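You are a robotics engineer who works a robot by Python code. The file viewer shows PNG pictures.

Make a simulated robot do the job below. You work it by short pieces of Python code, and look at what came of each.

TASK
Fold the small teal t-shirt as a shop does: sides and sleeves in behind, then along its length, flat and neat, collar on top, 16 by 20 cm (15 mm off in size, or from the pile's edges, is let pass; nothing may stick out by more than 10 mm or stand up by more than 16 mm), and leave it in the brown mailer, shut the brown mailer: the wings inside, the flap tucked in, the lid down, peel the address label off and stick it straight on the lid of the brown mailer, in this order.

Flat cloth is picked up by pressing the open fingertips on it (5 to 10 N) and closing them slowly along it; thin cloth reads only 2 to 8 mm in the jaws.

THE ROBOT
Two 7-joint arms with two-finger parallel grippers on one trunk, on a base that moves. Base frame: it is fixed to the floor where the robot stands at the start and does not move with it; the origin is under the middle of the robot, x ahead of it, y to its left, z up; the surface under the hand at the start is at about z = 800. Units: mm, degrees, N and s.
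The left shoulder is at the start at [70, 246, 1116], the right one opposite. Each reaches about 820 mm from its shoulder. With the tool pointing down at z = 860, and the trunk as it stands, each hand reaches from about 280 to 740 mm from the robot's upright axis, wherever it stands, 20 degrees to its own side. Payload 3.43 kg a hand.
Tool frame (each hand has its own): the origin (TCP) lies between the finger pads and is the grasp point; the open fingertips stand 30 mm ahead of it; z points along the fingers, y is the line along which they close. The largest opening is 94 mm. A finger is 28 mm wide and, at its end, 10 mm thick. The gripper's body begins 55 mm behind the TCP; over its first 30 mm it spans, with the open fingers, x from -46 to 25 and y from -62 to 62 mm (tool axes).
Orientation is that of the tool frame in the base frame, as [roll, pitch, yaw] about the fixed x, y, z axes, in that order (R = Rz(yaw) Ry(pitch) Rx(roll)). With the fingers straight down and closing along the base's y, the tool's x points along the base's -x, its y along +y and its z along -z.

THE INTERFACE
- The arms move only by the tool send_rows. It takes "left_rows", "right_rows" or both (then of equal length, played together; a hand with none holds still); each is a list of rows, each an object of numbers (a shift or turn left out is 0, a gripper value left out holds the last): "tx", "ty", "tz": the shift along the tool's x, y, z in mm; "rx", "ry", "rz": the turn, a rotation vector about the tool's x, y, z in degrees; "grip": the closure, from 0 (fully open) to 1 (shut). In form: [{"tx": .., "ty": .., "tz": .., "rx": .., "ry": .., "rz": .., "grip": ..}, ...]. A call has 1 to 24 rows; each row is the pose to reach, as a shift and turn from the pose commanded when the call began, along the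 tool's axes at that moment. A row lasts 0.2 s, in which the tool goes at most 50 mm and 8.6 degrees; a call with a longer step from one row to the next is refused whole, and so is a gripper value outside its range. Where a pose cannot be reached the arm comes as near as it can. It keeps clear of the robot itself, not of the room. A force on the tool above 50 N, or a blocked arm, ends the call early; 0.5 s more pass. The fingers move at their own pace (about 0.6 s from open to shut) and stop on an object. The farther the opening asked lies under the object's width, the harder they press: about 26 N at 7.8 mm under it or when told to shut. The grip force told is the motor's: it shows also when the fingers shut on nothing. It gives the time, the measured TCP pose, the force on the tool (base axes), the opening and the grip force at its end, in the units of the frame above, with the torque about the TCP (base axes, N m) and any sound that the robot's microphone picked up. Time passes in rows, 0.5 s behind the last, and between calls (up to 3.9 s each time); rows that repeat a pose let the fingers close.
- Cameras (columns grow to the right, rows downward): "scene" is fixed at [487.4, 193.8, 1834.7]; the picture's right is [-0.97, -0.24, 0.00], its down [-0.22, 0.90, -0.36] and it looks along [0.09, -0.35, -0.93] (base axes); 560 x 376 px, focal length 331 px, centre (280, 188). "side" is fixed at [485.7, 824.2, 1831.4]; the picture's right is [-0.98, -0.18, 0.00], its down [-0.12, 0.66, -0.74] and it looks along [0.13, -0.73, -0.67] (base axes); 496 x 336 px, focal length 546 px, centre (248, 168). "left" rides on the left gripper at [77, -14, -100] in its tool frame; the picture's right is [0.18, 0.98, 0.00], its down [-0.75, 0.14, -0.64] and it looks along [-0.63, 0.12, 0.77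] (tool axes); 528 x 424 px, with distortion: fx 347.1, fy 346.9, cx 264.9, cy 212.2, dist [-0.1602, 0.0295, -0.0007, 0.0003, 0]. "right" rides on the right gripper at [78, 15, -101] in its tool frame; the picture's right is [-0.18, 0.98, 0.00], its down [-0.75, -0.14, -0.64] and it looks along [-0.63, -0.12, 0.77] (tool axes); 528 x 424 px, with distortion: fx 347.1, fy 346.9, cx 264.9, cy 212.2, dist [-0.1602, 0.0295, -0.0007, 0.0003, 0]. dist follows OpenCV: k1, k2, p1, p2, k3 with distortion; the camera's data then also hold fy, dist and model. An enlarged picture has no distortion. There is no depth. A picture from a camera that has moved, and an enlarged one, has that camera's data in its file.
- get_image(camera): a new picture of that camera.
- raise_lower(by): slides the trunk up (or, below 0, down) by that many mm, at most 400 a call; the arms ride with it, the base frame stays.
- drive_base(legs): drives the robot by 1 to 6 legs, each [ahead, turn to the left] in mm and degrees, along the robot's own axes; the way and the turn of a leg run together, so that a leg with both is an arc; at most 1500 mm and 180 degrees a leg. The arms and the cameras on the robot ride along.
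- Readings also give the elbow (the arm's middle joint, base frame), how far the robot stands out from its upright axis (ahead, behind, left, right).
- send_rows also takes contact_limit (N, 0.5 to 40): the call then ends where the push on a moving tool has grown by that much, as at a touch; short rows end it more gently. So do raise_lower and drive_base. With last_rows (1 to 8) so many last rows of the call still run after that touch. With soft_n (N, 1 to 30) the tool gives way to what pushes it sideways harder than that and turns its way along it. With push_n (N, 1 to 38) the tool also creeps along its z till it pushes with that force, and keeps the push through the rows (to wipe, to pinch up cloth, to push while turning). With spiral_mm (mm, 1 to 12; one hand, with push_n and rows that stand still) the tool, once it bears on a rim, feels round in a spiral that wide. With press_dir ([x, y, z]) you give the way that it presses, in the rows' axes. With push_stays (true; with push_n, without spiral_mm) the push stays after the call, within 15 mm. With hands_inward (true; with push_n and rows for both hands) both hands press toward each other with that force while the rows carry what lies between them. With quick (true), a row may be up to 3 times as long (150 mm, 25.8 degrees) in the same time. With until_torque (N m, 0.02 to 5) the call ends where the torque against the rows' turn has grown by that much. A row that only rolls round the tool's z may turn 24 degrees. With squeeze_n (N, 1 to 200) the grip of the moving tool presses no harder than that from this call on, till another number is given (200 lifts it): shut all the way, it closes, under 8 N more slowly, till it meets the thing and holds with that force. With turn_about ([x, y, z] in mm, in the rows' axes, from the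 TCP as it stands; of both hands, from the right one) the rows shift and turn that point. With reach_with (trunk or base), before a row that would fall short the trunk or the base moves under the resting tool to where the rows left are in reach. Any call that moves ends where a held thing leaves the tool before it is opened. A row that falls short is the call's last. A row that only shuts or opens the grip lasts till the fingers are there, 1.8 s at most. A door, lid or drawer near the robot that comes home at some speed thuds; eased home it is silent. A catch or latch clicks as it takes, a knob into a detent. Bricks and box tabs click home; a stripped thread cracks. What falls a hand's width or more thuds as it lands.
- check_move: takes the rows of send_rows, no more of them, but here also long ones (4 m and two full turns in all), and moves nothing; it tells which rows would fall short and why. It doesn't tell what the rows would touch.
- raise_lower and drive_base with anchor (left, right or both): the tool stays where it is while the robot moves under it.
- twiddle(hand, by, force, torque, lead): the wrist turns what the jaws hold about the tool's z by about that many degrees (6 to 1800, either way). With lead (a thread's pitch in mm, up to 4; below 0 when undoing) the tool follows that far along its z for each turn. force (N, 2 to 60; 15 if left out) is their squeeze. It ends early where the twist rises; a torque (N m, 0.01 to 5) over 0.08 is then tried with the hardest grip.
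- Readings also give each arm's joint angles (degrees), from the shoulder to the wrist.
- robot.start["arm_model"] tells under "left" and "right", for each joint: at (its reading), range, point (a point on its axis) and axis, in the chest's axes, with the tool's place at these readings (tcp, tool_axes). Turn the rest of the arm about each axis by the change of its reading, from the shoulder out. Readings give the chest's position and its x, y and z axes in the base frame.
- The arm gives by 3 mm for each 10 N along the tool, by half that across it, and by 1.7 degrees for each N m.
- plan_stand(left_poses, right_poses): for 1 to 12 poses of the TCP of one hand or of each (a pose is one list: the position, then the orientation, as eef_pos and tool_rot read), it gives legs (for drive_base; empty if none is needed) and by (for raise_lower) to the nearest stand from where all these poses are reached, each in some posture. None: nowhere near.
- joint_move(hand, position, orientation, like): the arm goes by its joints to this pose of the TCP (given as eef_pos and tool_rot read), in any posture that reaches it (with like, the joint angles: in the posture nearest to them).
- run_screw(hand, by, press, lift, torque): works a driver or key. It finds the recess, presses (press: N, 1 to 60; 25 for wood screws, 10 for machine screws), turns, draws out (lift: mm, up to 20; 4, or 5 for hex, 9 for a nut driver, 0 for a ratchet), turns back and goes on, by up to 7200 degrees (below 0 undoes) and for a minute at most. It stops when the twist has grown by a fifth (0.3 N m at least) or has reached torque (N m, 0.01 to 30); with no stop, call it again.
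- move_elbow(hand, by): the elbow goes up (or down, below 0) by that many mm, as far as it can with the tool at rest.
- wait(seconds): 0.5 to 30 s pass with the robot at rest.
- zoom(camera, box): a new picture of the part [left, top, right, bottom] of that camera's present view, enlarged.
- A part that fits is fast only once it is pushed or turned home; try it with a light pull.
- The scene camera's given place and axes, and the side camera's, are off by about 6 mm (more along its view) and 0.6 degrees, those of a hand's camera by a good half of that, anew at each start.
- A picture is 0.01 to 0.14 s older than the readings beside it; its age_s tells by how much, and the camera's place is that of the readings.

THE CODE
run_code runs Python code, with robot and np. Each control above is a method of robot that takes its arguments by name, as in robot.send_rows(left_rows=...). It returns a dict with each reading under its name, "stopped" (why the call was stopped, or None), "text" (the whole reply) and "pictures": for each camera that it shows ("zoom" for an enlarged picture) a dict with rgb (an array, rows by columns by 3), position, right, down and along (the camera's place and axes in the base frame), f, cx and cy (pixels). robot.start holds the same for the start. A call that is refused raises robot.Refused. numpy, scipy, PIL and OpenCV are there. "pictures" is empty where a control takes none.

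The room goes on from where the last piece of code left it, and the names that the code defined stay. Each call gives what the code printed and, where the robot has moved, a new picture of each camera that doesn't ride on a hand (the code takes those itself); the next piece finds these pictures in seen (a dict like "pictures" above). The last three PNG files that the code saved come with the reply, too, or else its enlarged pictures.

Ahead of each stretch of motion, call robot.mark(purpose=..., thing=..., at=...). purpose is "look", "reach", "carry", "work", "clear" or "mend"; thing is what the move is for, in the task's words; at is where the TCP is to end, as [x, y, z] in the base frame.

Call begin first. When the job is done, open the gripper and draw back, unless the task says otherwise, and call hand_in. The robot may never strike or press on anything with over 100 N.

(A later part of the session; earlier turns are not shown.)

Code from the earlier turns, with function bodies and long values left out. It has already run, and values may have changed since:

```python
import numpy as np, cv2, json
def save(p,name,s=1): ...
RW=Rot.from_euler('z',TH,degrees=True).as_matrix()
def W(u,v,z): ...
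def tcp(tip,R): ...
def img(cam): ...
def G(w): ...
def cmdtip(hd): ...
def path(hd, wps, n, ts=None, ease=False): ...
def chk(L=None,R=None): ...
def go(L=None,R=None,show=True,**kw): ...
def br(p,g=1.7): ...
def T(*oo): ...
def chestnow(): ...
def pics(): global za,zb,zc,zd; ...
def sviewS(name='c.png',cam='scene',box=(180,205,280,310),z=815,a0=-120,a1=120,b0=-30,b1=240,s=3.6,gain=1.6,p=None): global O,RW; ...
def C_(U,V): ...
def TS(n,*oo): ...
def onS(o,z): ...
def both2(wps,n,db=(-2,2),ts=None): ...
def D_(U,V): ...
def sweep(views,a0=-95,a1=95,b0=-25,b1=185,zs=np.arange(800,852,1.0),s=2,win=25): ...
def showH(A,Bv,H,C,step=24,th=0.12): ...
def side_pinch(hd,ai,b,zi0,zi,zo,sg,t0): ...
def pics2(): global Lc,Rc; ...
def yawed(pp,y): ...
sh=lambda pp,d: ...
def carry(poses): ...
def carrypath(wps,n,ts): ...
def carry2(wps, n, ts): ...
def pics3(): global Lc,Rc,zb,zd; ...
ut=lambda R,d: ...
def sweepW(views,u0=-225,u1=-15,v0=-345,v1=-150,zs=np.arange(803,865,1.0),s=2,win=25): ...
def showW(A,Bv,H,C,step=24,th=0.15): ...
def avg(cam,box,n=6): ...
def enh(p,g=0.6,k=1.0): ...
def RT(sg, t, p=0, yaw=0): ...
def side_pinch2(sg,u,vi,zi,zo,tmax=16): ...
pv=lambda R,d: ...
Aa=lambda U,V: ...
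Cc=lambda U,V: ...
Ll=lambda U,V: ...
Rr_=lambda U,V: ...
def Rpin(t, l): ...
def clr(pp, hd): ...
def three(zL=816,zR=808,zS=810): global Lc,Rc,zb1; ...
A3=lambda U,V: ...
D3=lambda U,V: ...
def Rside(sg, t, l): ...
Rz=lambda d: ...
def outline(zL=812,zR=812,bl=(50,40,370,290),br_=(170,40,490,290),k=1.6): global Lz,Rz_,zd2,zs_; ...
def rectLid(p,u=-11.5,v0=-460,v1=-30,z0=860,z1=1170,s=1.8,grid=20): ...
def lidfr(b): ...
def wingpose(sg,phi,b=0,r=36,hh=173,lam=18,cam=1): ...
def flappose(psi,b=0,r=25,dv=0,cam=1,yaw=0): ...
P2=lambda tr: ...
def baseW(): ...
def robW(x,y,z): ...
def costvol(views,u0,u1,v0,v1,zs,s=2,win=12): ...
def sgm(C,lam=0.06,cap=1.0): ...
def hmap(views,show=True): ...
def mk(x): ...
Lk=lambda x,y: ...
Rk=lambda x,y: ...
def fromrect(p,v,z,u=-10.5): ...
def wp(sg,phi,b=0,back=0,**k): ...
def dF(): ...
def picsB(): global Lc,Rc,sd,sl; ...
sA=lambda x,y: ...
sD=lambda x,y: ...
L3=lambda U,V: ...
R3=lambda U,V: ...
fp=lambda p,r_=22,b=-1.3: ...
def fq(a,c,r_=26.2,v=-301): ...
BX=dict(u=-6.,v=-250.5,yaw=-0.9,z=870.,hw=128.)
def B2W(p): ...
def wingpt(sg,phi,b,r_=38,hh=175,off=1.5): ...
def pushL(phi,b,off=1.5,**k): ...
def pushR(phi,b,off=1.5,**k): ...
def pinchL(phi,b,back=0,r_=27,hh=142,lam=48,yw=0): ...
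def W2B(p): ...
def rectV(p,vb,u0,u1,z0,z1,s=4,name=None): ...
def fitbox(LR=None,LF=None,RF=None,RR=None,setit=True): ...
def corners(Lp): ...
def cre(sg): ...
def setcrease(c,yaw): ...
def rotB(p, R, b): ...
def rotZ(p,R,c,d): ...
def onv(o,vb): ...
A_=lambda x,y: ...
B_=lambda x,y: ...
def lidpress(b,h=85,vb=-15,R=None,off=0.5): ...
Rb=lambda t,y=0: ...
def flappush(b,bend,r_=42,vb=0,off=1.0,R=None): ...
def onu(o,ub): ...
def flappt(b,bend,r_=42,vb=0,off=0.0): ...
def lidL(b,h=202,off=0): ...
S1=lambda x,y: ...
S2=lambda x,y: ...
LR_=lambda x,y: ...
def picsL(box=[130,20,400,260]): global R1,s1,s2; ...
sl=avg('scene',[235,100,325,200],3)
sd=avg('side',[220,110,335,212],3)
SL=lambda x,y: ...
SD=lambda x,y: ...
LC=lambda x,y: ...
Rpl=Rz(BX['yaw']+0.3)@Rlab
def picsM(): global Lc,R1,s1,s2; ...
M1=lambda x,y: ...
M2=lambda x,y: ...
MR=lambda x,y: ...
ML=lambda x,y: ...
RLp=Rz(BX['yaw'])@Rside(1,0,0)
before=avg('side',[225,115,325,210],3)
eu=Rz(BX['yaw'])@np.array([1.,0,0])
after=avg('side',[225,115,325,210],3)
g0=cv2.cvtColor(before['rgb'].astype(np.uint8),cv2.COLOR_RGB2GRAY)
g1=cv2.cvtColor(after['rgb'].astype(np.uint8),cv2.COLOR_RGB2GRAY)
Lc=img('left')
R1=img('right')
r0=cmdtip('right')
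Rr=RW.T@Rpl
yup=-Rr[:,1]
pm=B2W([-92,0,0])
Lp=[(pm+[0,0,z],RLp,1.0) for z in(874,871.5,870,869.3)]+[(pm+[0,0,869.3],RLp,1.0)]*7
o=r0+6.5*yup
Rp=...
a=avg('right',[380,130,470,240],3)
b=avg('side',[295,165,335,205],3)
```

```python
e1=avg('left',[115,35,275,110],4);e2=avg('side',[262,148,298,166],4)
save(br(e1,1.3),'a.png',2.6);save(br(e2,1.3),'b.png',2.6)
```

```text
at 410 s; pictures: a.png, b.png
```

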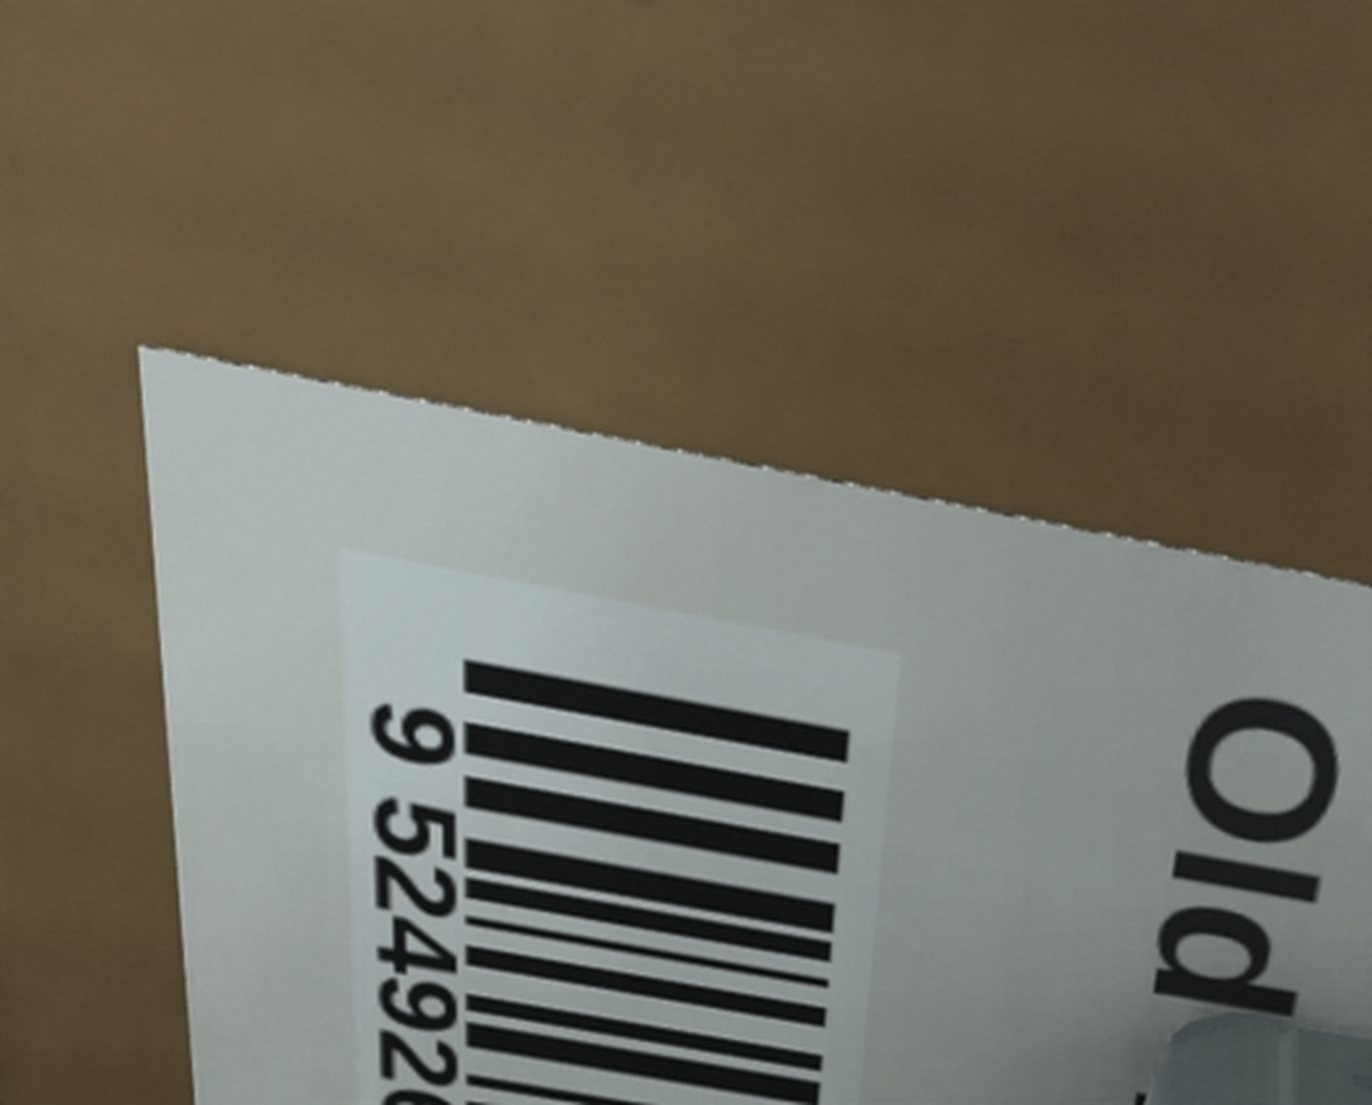

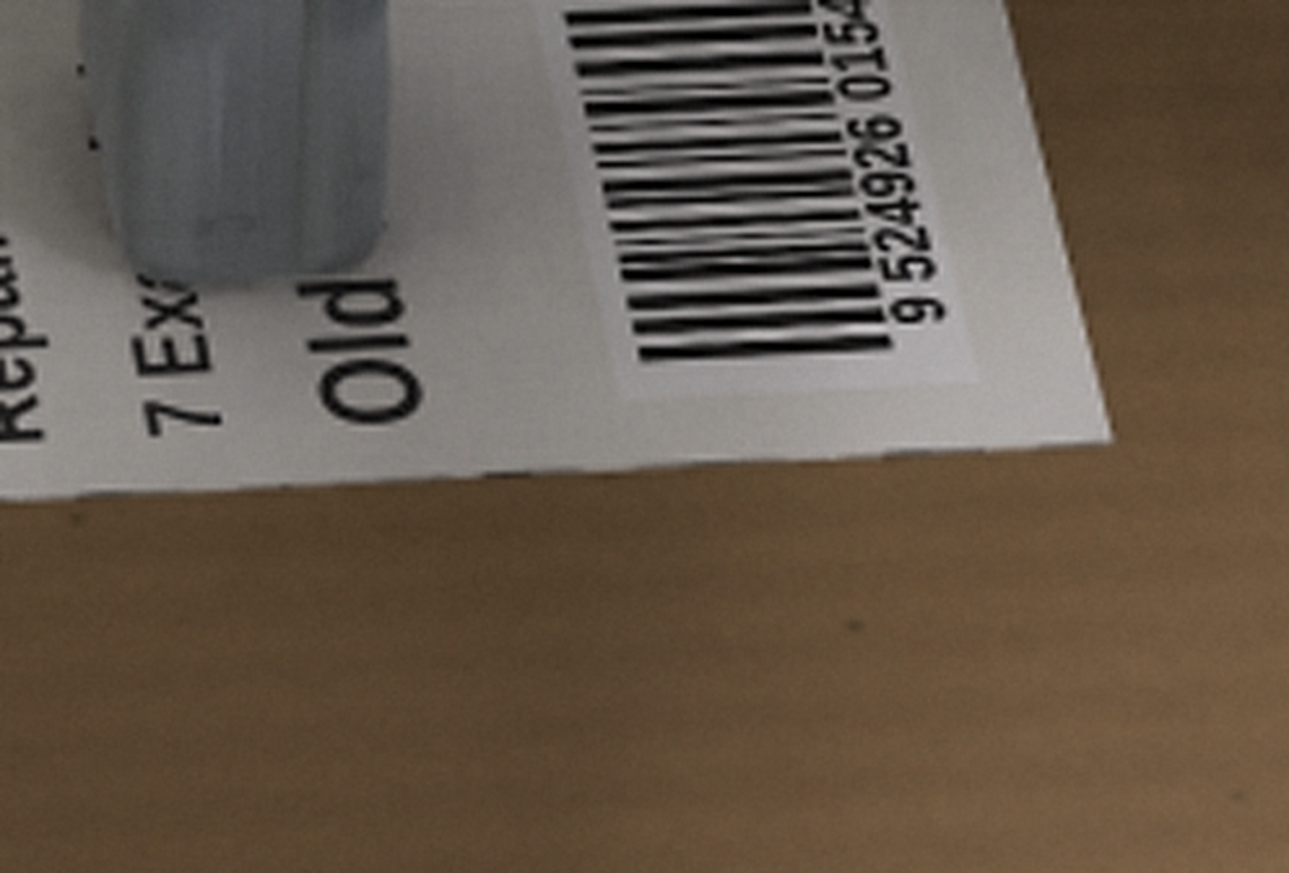

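```python
Rp=path('right',[(cmdtip('right')+[4,-25,22],Rpl,30),(np.array([-110,-460,968.]),Rpl,70)],8,ts=[2,8])
Lp=[(pm+[0,0,z],RLp,1.0) for z in(868.7,868.2,868.2,868.2,868.2,868.2,868.2,868.2)]
robot.mark(purpose="clear",thing="address label",at=[float(x) for x in tcp(W(*Rp[-1][0]),Rpl)])
if chk(Lp,Rp):
    go(Lp,Rp)
b=avg('side',[295,165,335,205],3);save(br(b,1.6),'c.png',1.9)
```

```text
every row is in reach
t 412.9 stopped: None base [148.5, -385.2, 8.3] chest z 1252.4
  extra {"left joints allow a turn about the tool's z of": [180.0, -160.0], "right joints allow a turn about the tool's z of": [70.0, -10.0], 'stops so far': 1}
  left tip [ -82.2 -253.3  870.1] z [ 0.  0. -1.] x [-0.14  0.99  0.  ] F [-0.1  2.   3.8] w 0.0 gf 18.4 q [60, 13, 101, 80, -85, -107, 16] elb [-252.   35. 1115.]
  right tip [-109.8 -460.5  967.6] z [ 0.81  0.12 -0.57] x [ 0.14 -0.99 -0.01] F [-2.2 -3.3 -0.5] w 69.9 gf 0.1 q [133, -13, -1, 141, -164, -75, 121] elb [-278. -432. 1425.]
at 413 s; pictures: scene, side, c.png
```

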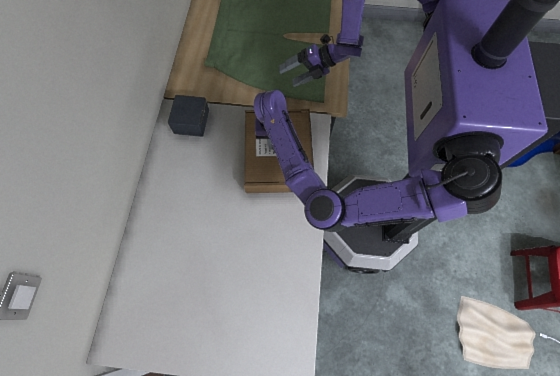

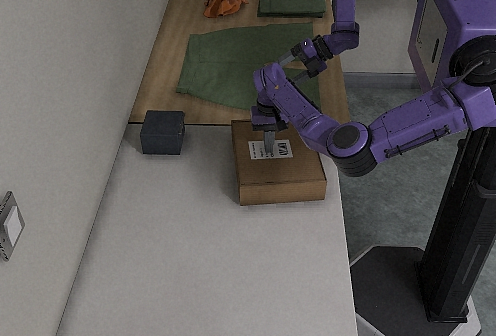

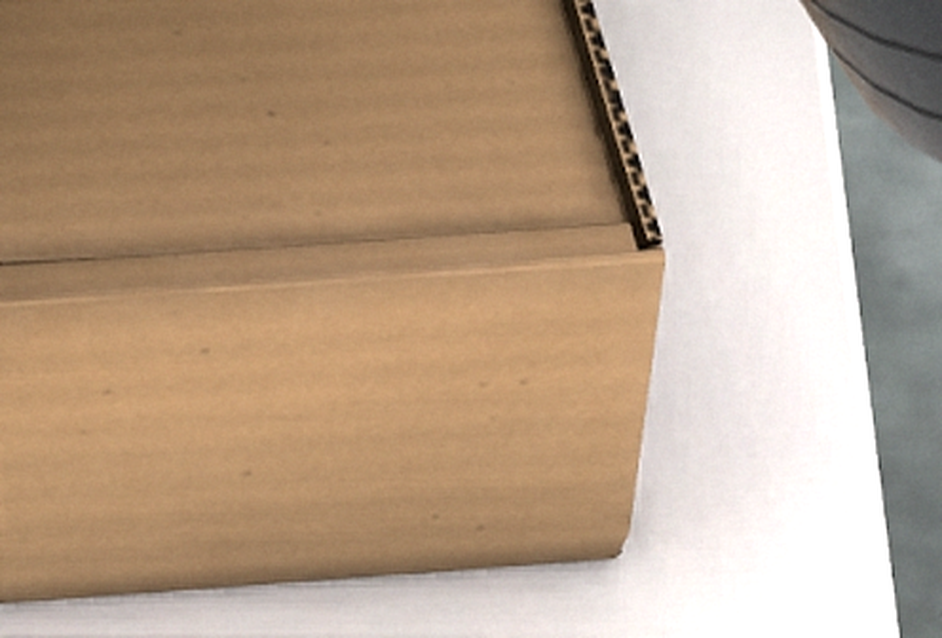

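```python
robot.mark(purpose="work",thing="address label",at=[float(x) for x in tcp(W(*B2W([-131,0,869.5])),RLp)])
go([(pm+[0,0,z],RLp,1.0) for z in(867.2,867.2,867.2)])
pn=B2W([-131,-1,0])
Lp=path('left',[(pm+[0,0,875],RLp,None),(pn+[0,0,875.5],RLp,None)],5,ts=[2,5])+[(pn+[0,0,z],RLp,1.0) for z in(871.5,868.8,867,867,867)]
go(Lp)
b2=avg('side',[295,165,335,205],3);save(br(b2,1.6),'c.png',1.9)
```

```text
t 413.8 stopped: None base [148.5, -385.2, 8.3] chest z 1252.5
  extra {'left_mean force': [-0.5, 1.11, 6.95], 'right_mean force': [-1.7, -3.68, -0.39], "left joints allow a turn about the tool's z of": [180.0, -160.0], 'stops so far': 1}
  left tip [ -82.2 -253.5  870. ] z [ 0.  0. -1.] x [-0.14  0.99  0.  ] F [-0.4  1.4  7.3] w 0.0 gf 17.9 q [60, 13, 101, 80, -85, -107, 16] elb [-252.   35. 1115.]
  right tip [-109.9 -459.8  967. ] z [ 0.81  0.12 -0.57] x [ 0.14 -0.99 -0.  ] F [-1.9 -3.2 -0.6] w 69.9 gf 0.0 q [133, -13, 0, 141, -164, -75, 121] elb [-278. -432. 1424.]
t 415.8 stopped: None base [148.5, -385.2, 8.3] chest z 1252.3
  extra {'left_mean force': [0.34, 0.85, 4.85], 'right_mean force': [-1.29, -3.51, -0.15], "left joints allow a turn about the tool's z of": [190.0, -150.0], 'stops so far': 1}
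  left tip [-120.7 -259.9  869.2] z [ 0.  0. -1.] x [-0.14  0.99  0.  ] F [-0.2  0.9  5.7] w 0.0 gf 18.3 q [59, 15, 99, 88, -85, -108, 23] elb [-258.   46. 1109.]
  right tip [-109.7 -459.6  966.8] z [ 0.81  0.12 -0.57] x [ 0.14 -0.99 -0.  ] F [-1.9 -3.1 -0.4] w 69.9 gf 0.1 q [133, -13, 0, 141, -164, -75, 121] elb [-278. -432. 1424.]
at 416 s; pictures: scene, side, c.png
```

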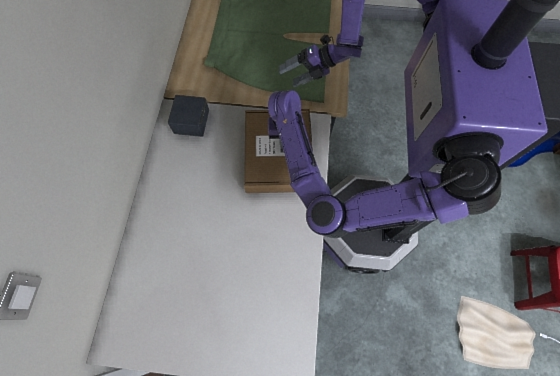

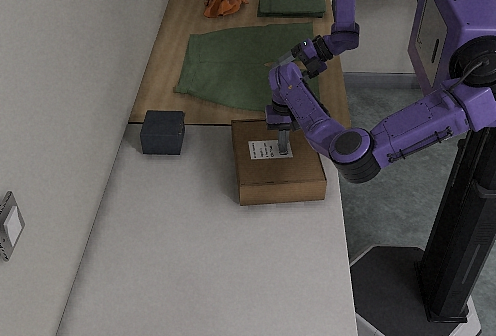

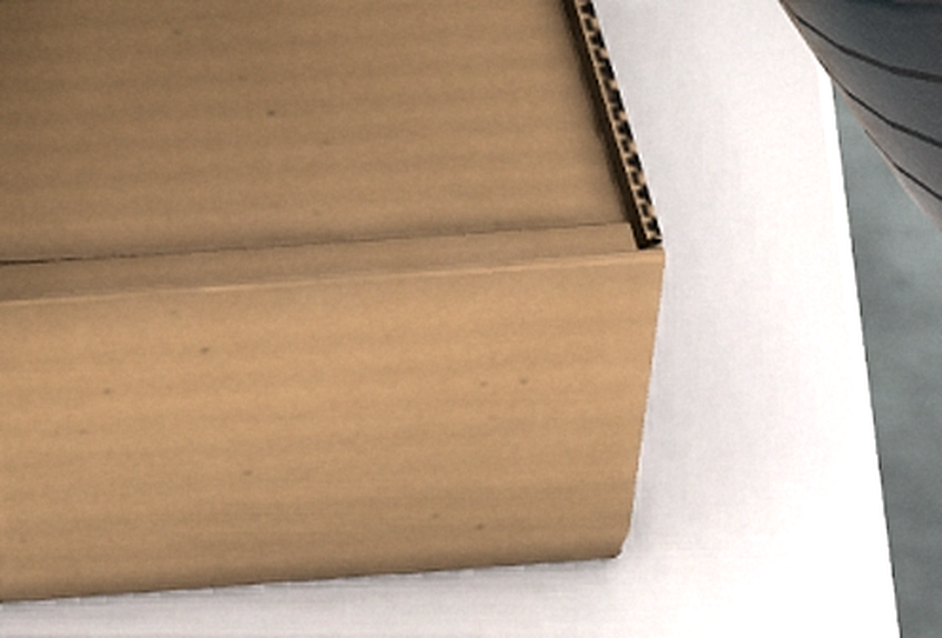

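```python
go([(pn+[0,0,z],RLp,1.0) for z in(866.2,866.2)])
Lp=path('left',[(pn+[0,0,900],RLp,0),(np.array([-150,-20,985.]),RLp,70)],10,ts=[2.5,10])
robot.mark(purpose="clear",thing="brown mailer",at=[float(x) for x in tcp(W(*Lp[-1][0]),RLp)])
if chk(Lp):
    go(Lp)
sl=avg('scene',[235,100,325,200],3);sd=avg('side',[220,110,335,212],3)
save(br(sl,1.4),'a.png',2.4);save(br(sd,1.5),'b.png',2.4);Lc=img('left');R1=img('right');save(np.hstack([br(Lc,1.3),br(R1,1.3)]),'c.png',1.6)
```

```text
t 416.3 stopped: None base [148.5, -385.2, 8.3] chest z 1252.2
  extra {"left joints allow a turn about the tool's z of": [190.0, -150.0], 'stops so far': 1}
  left tip [-120.6 -259.9  869.2] z [ 0.01  0.   -1.  ] x [-0.14  0.99  0.  ] F [0.2 0.9 7. ] w 0.0 gf 18.7 q [59, 15, 99, 88, -85, -108, 23] elb [-258.   46. 1109.]
  right tip [-109.9 -459.7  966.9] z [ 0.81  0.12 -0.57] x [ 0.14 -0.99 -0.  ] F [-1.7 -3.4 -0.1] w 69.9 gf 0.1 q [133, -13, 0, 141, -164, -75, 121] elb [-278. -432. 1424.]
every row is in reach
Traceback (most recent call last):
  File "code201", line 5, in <module>
    go(Lp)
    ~~^^^^
  File "code15", line 42, in go
    r=robot.send_rows(**kw);upd(r,False)
Refused: row 10 steps farther than a row can; nothing moved
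at 416 s; pictures: scene, side
```

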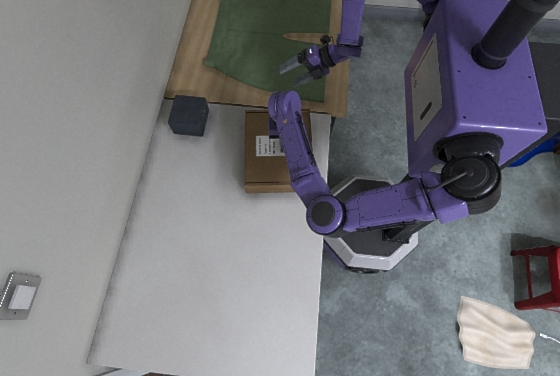

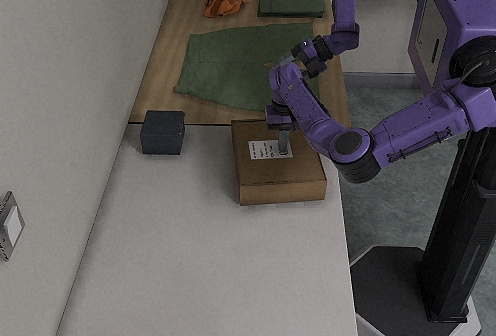

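```python
Lp=path('left',[(pn+[0,0,900],RLp,0),(np.array([-160,-90,955.]),RLp,50),(np.array([-190,100,965.]),RLp,70)],15,ts=[3,9,15],ease=True)
print(np.linalg.norm(np.diff([t for t,_,_ in Lp],axis=0),axis=1).round(0))
robot.mark(purpose="clear",thing="brown mailer",at=[float(x) for x in tcp(W(*Lp[-1][0]),RLp)])
if chk(Lp):
    go(Lp)
sl=avg('scene',[235,100,325,200],3);sd=avg('side',[220,110,335,212],3)
save(br(sl,1.4),'a.png',2.4);save(br(sd,1.5),'b.png',2.4);Lc=img('left');R1=img('right');save(np.hstack([br(Lc,1.3),br(R1,1.3)]),'c.png',1.6)
```

```text
[ 9. 10. 11. 20. 37. 48. 50. 42. 38. 36. 33. 29. 25. 19.]
every row is in reach
t 419.9 stopped: None base [148.5, -385.2, 8.3] chest z 1252.3
  extra {"left joints allow a turn about the tool's z of": [150.0, -180.0], 'stops so far': 1}
  left tip [-189.4  100.4  963.9] z [ 0.  0. -1.] x [-0.13  0.99  0.  ] F [ 0.4 -0.3 -0.4] w 70.1 gf 0.0 q [56, 87, 113, 126, -68, -98, -14] elb [-465.  285. 1238.]
  right tip [-109.3 -459.7  966.6] z [ 0.81  0.12 -0.57] x [ 0.14 -0.99 -0.  ] F [-1.9 -3.4  0. ] w 69.9 gf 0.0 q [133, -13, 0, 141, -164, -75, 121] elb [-278. -432. 1424.]
at 420 s; pictures: scene, side, a.png, b.png, c.png
```

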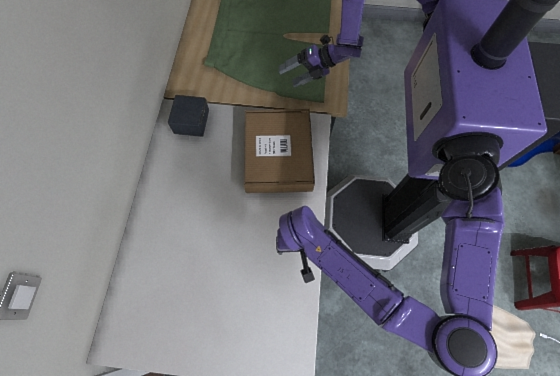

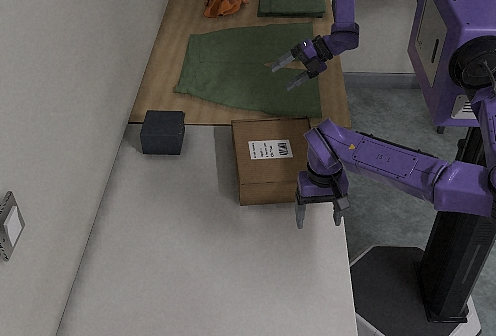

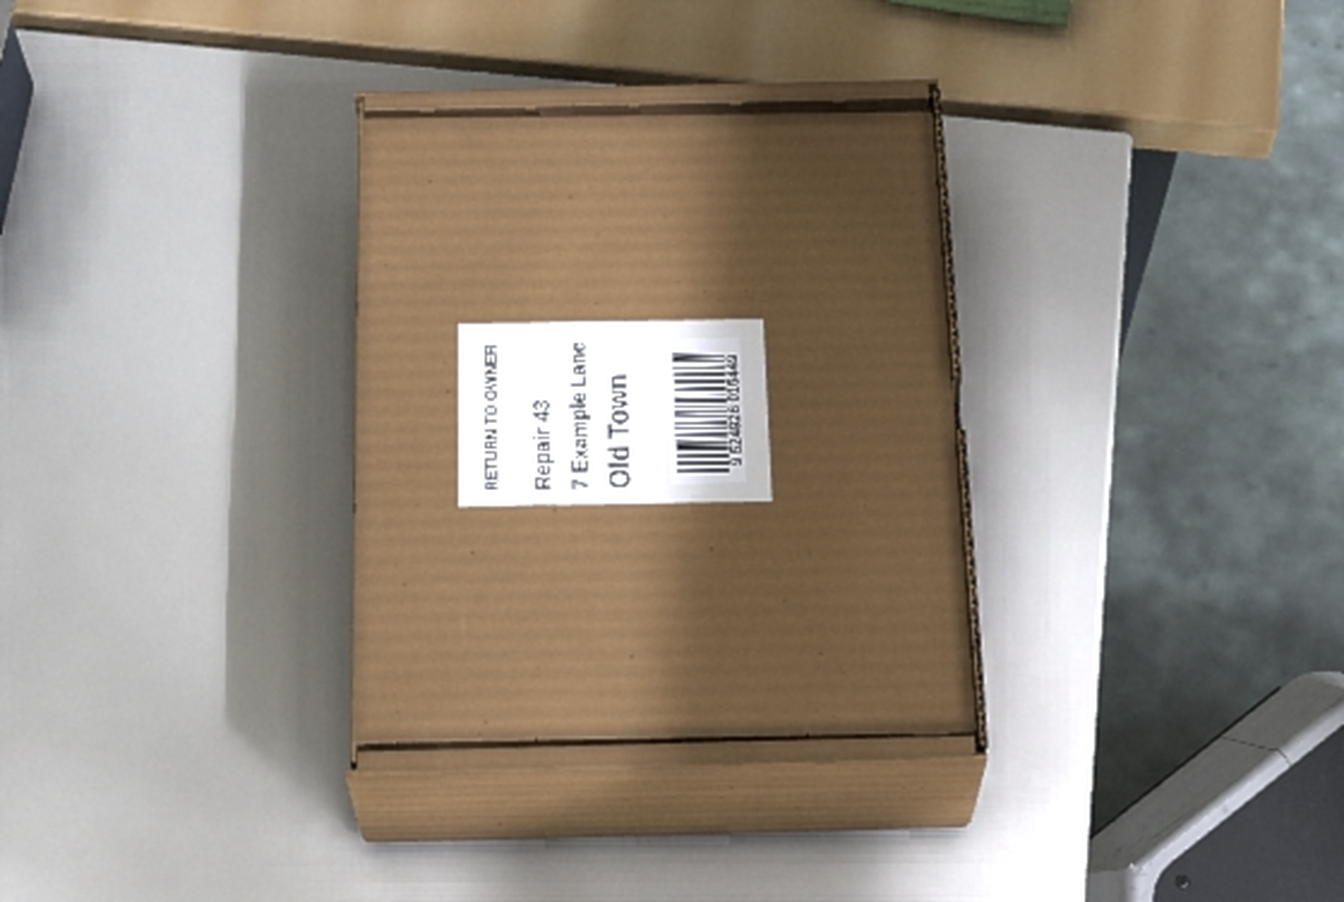

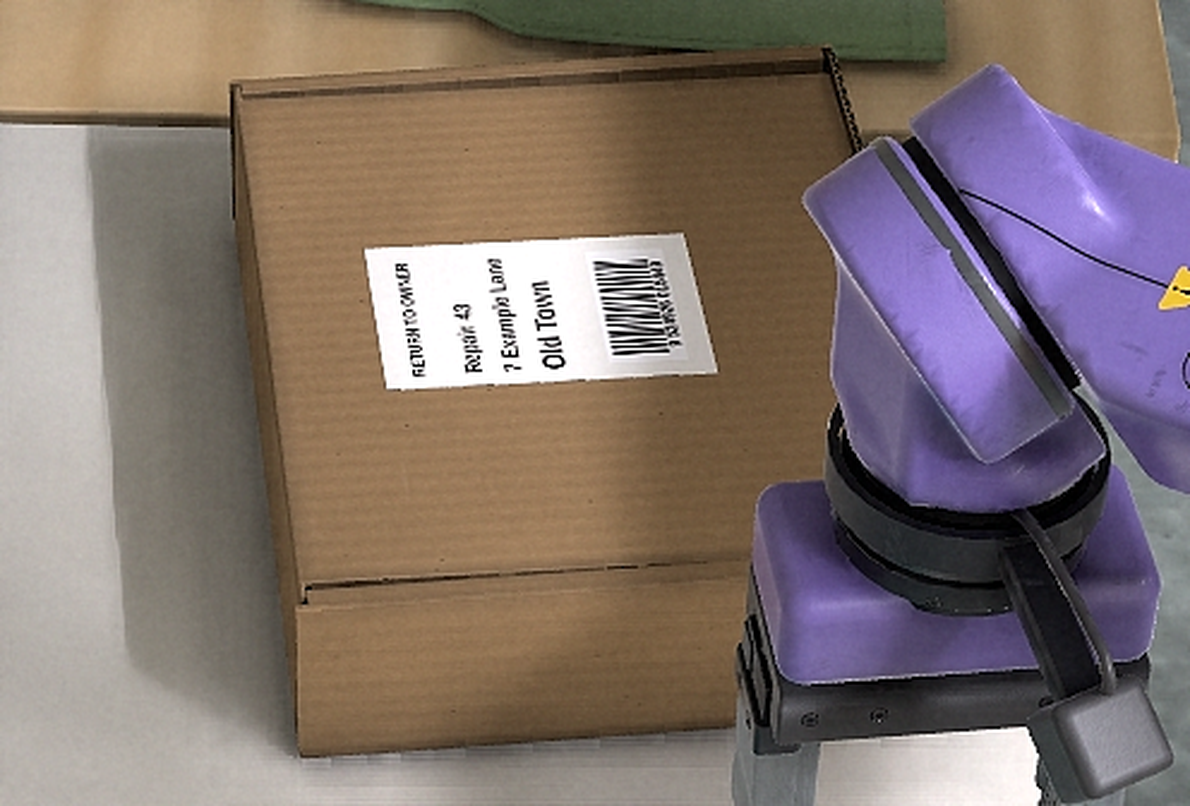

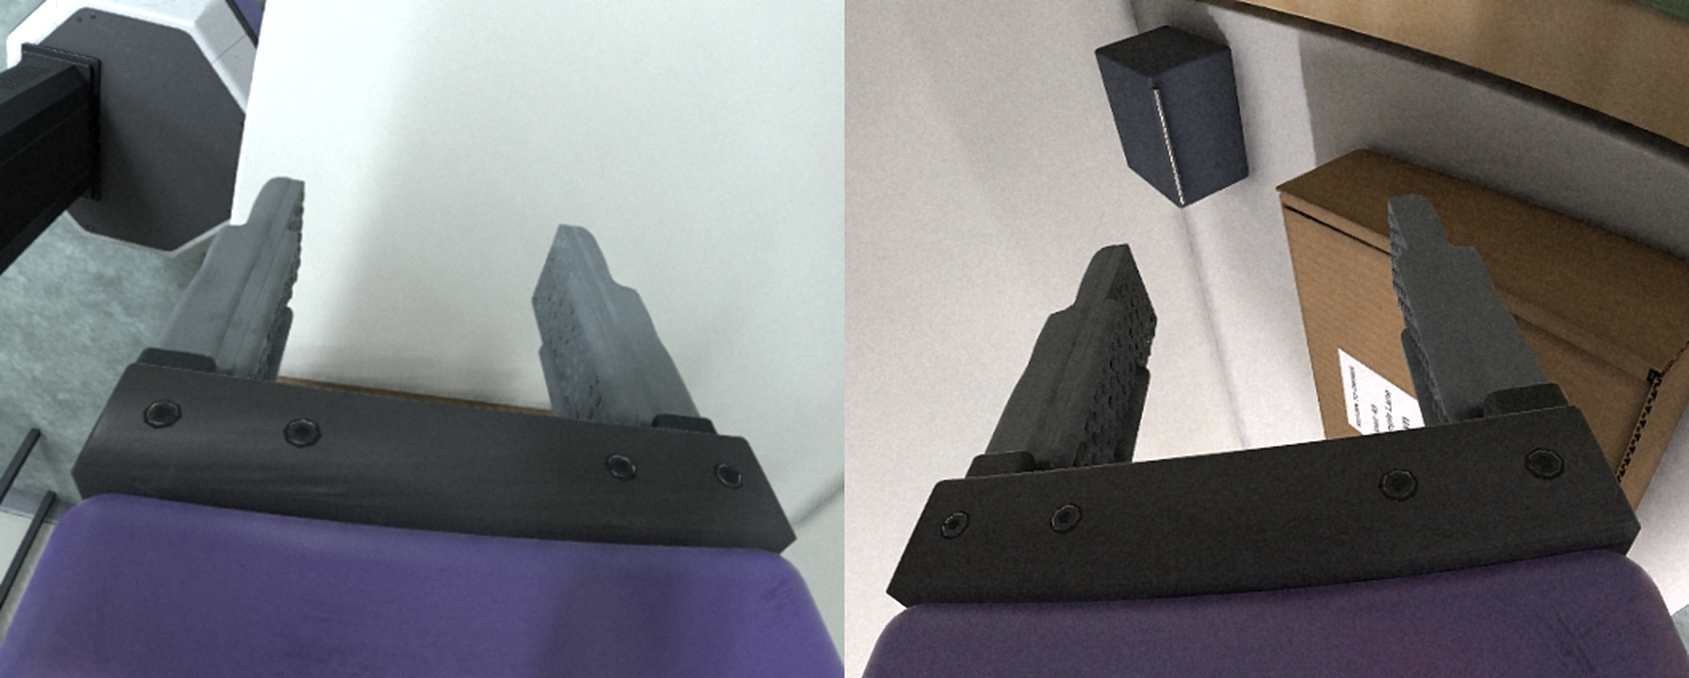

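```python
fitbox(LR=[SL(346,773),SD(296,607)],LF=[SL(987,755)],RR=[SL(355,96),SD(230,83)],RF=[SL(938,81),SD(832,45)])
c=[W2B(T(a_,b_)) for a_,b_ in[(SL(458,324),SD(364,248)),(SL(458,507),SD(388,390)),(SL(773,501),SD(719,372)),(SL(763,319),SD(683,233))]]
print(np.round(c,1));d=(c[0]+c[1]-c[2]-c[3]);print('label skew',np.degrees(np.arctan2(d[1],d[0])).round(2))
print('mailer centre',B2W([-110,0,800]).round(1),'start',(-119.7,-243))
n=img('scene');m=img('side')
top=np.hstack([robot.start['pictures']['scene']['rgb'],n['rgb']]);bot=np.hstack([np.pad(x['rgb'],((0,0),(32,32),(0,0))) for x in(robot.start['pictures']['side'],m)])
save(np.vstack([top,bot]).astype(np.uint8),'a.png',1.6)
```

```text
box [   5.4 -242. ] 7.9 res [[-0.3, -1.0], [-0.6, -1.1], [0.0, -0.4], [0.2, 1.3], [0.6, 0.7], [0.1, 0.5], [-0.1, 0.0]]
[ -26.8 -285.2  871.7] [0.0, 0.0]
[ -37.3 -209.9  871.3] [0.4, 0.4]
[-150.2 -226.4  868.6] [0.0, 0.0]
[-139.2 -301.8  868.5] [0.1, 0.1]
[[ -37.8  -38.4  871.7]
 [ -37.9   37.7  871.3]
 [-151.9   36.8  868.6]
 [-151.5  -39.3  868.5]]
label skew 0.44
mailer centre [-103.5 -257.1  800. ] start (-119.7, -243)
at 420 s; pictures: a.png
```

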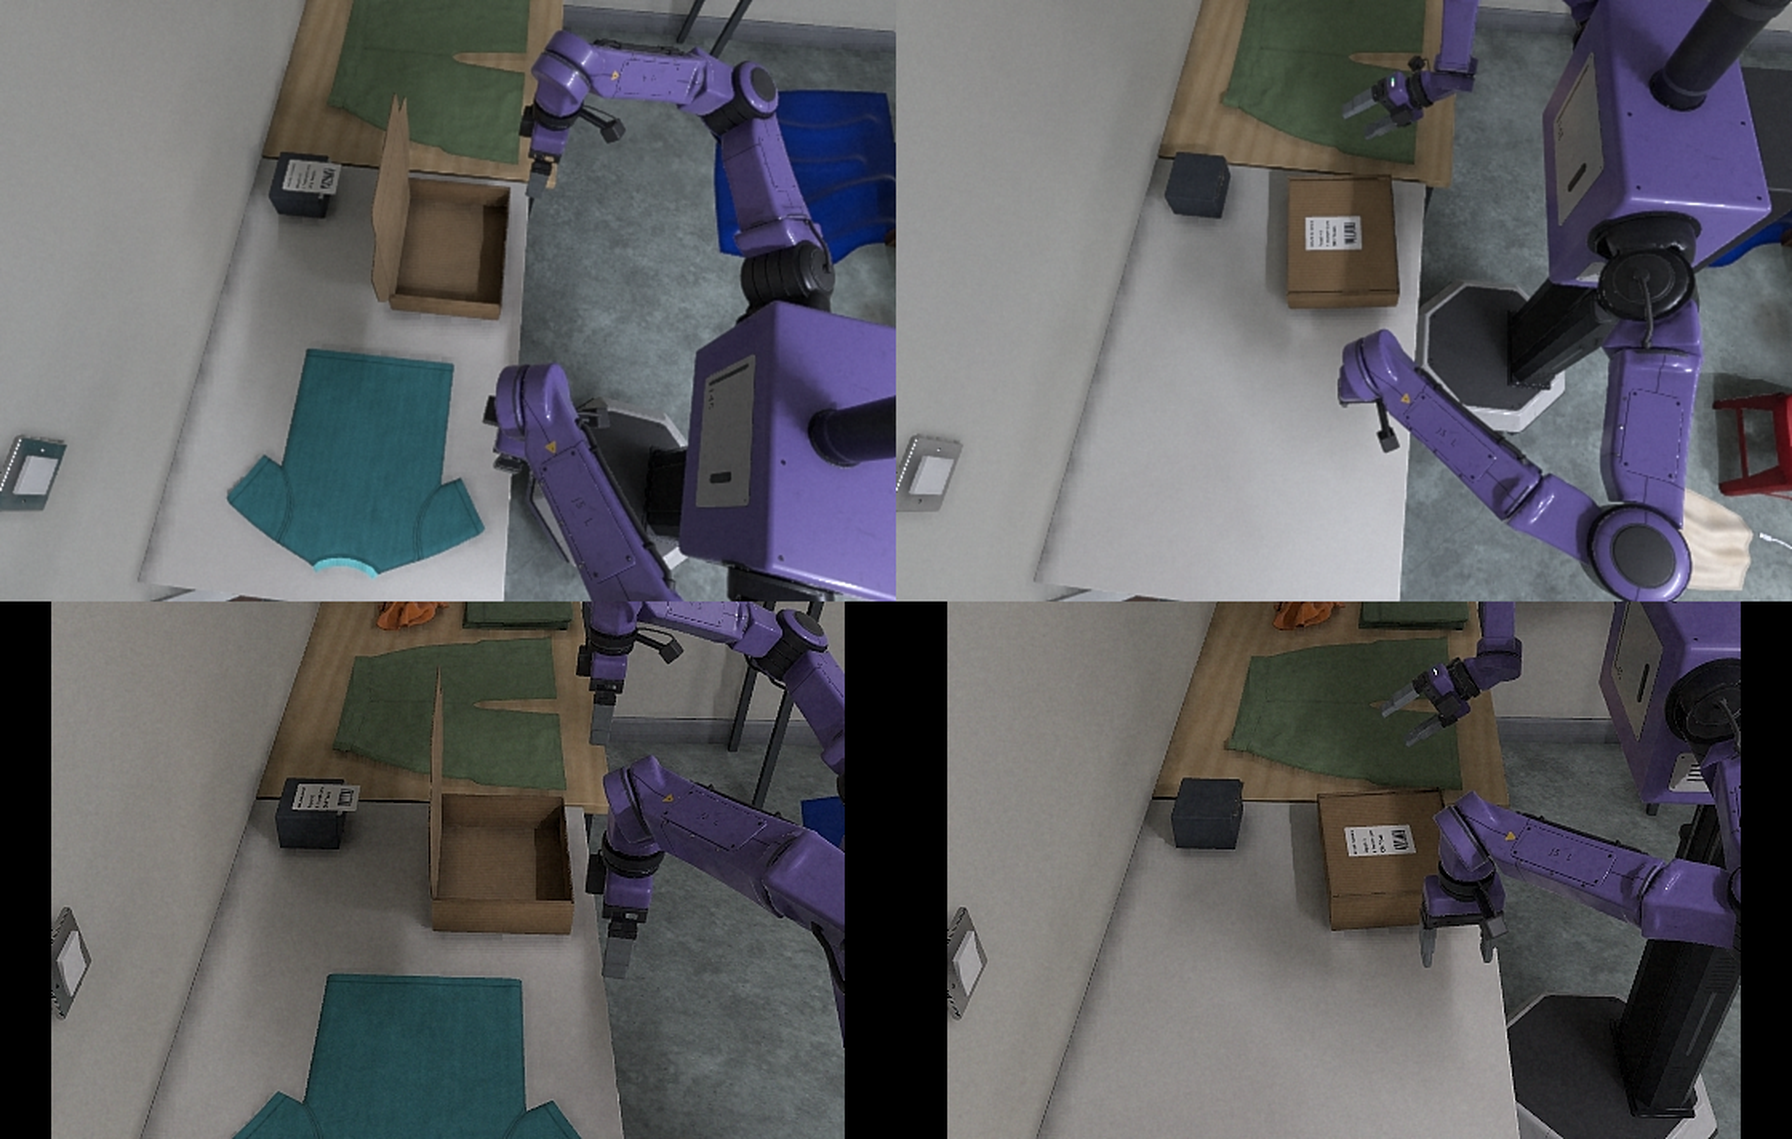

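Request:
hand_in()

```text
Handed in.
```

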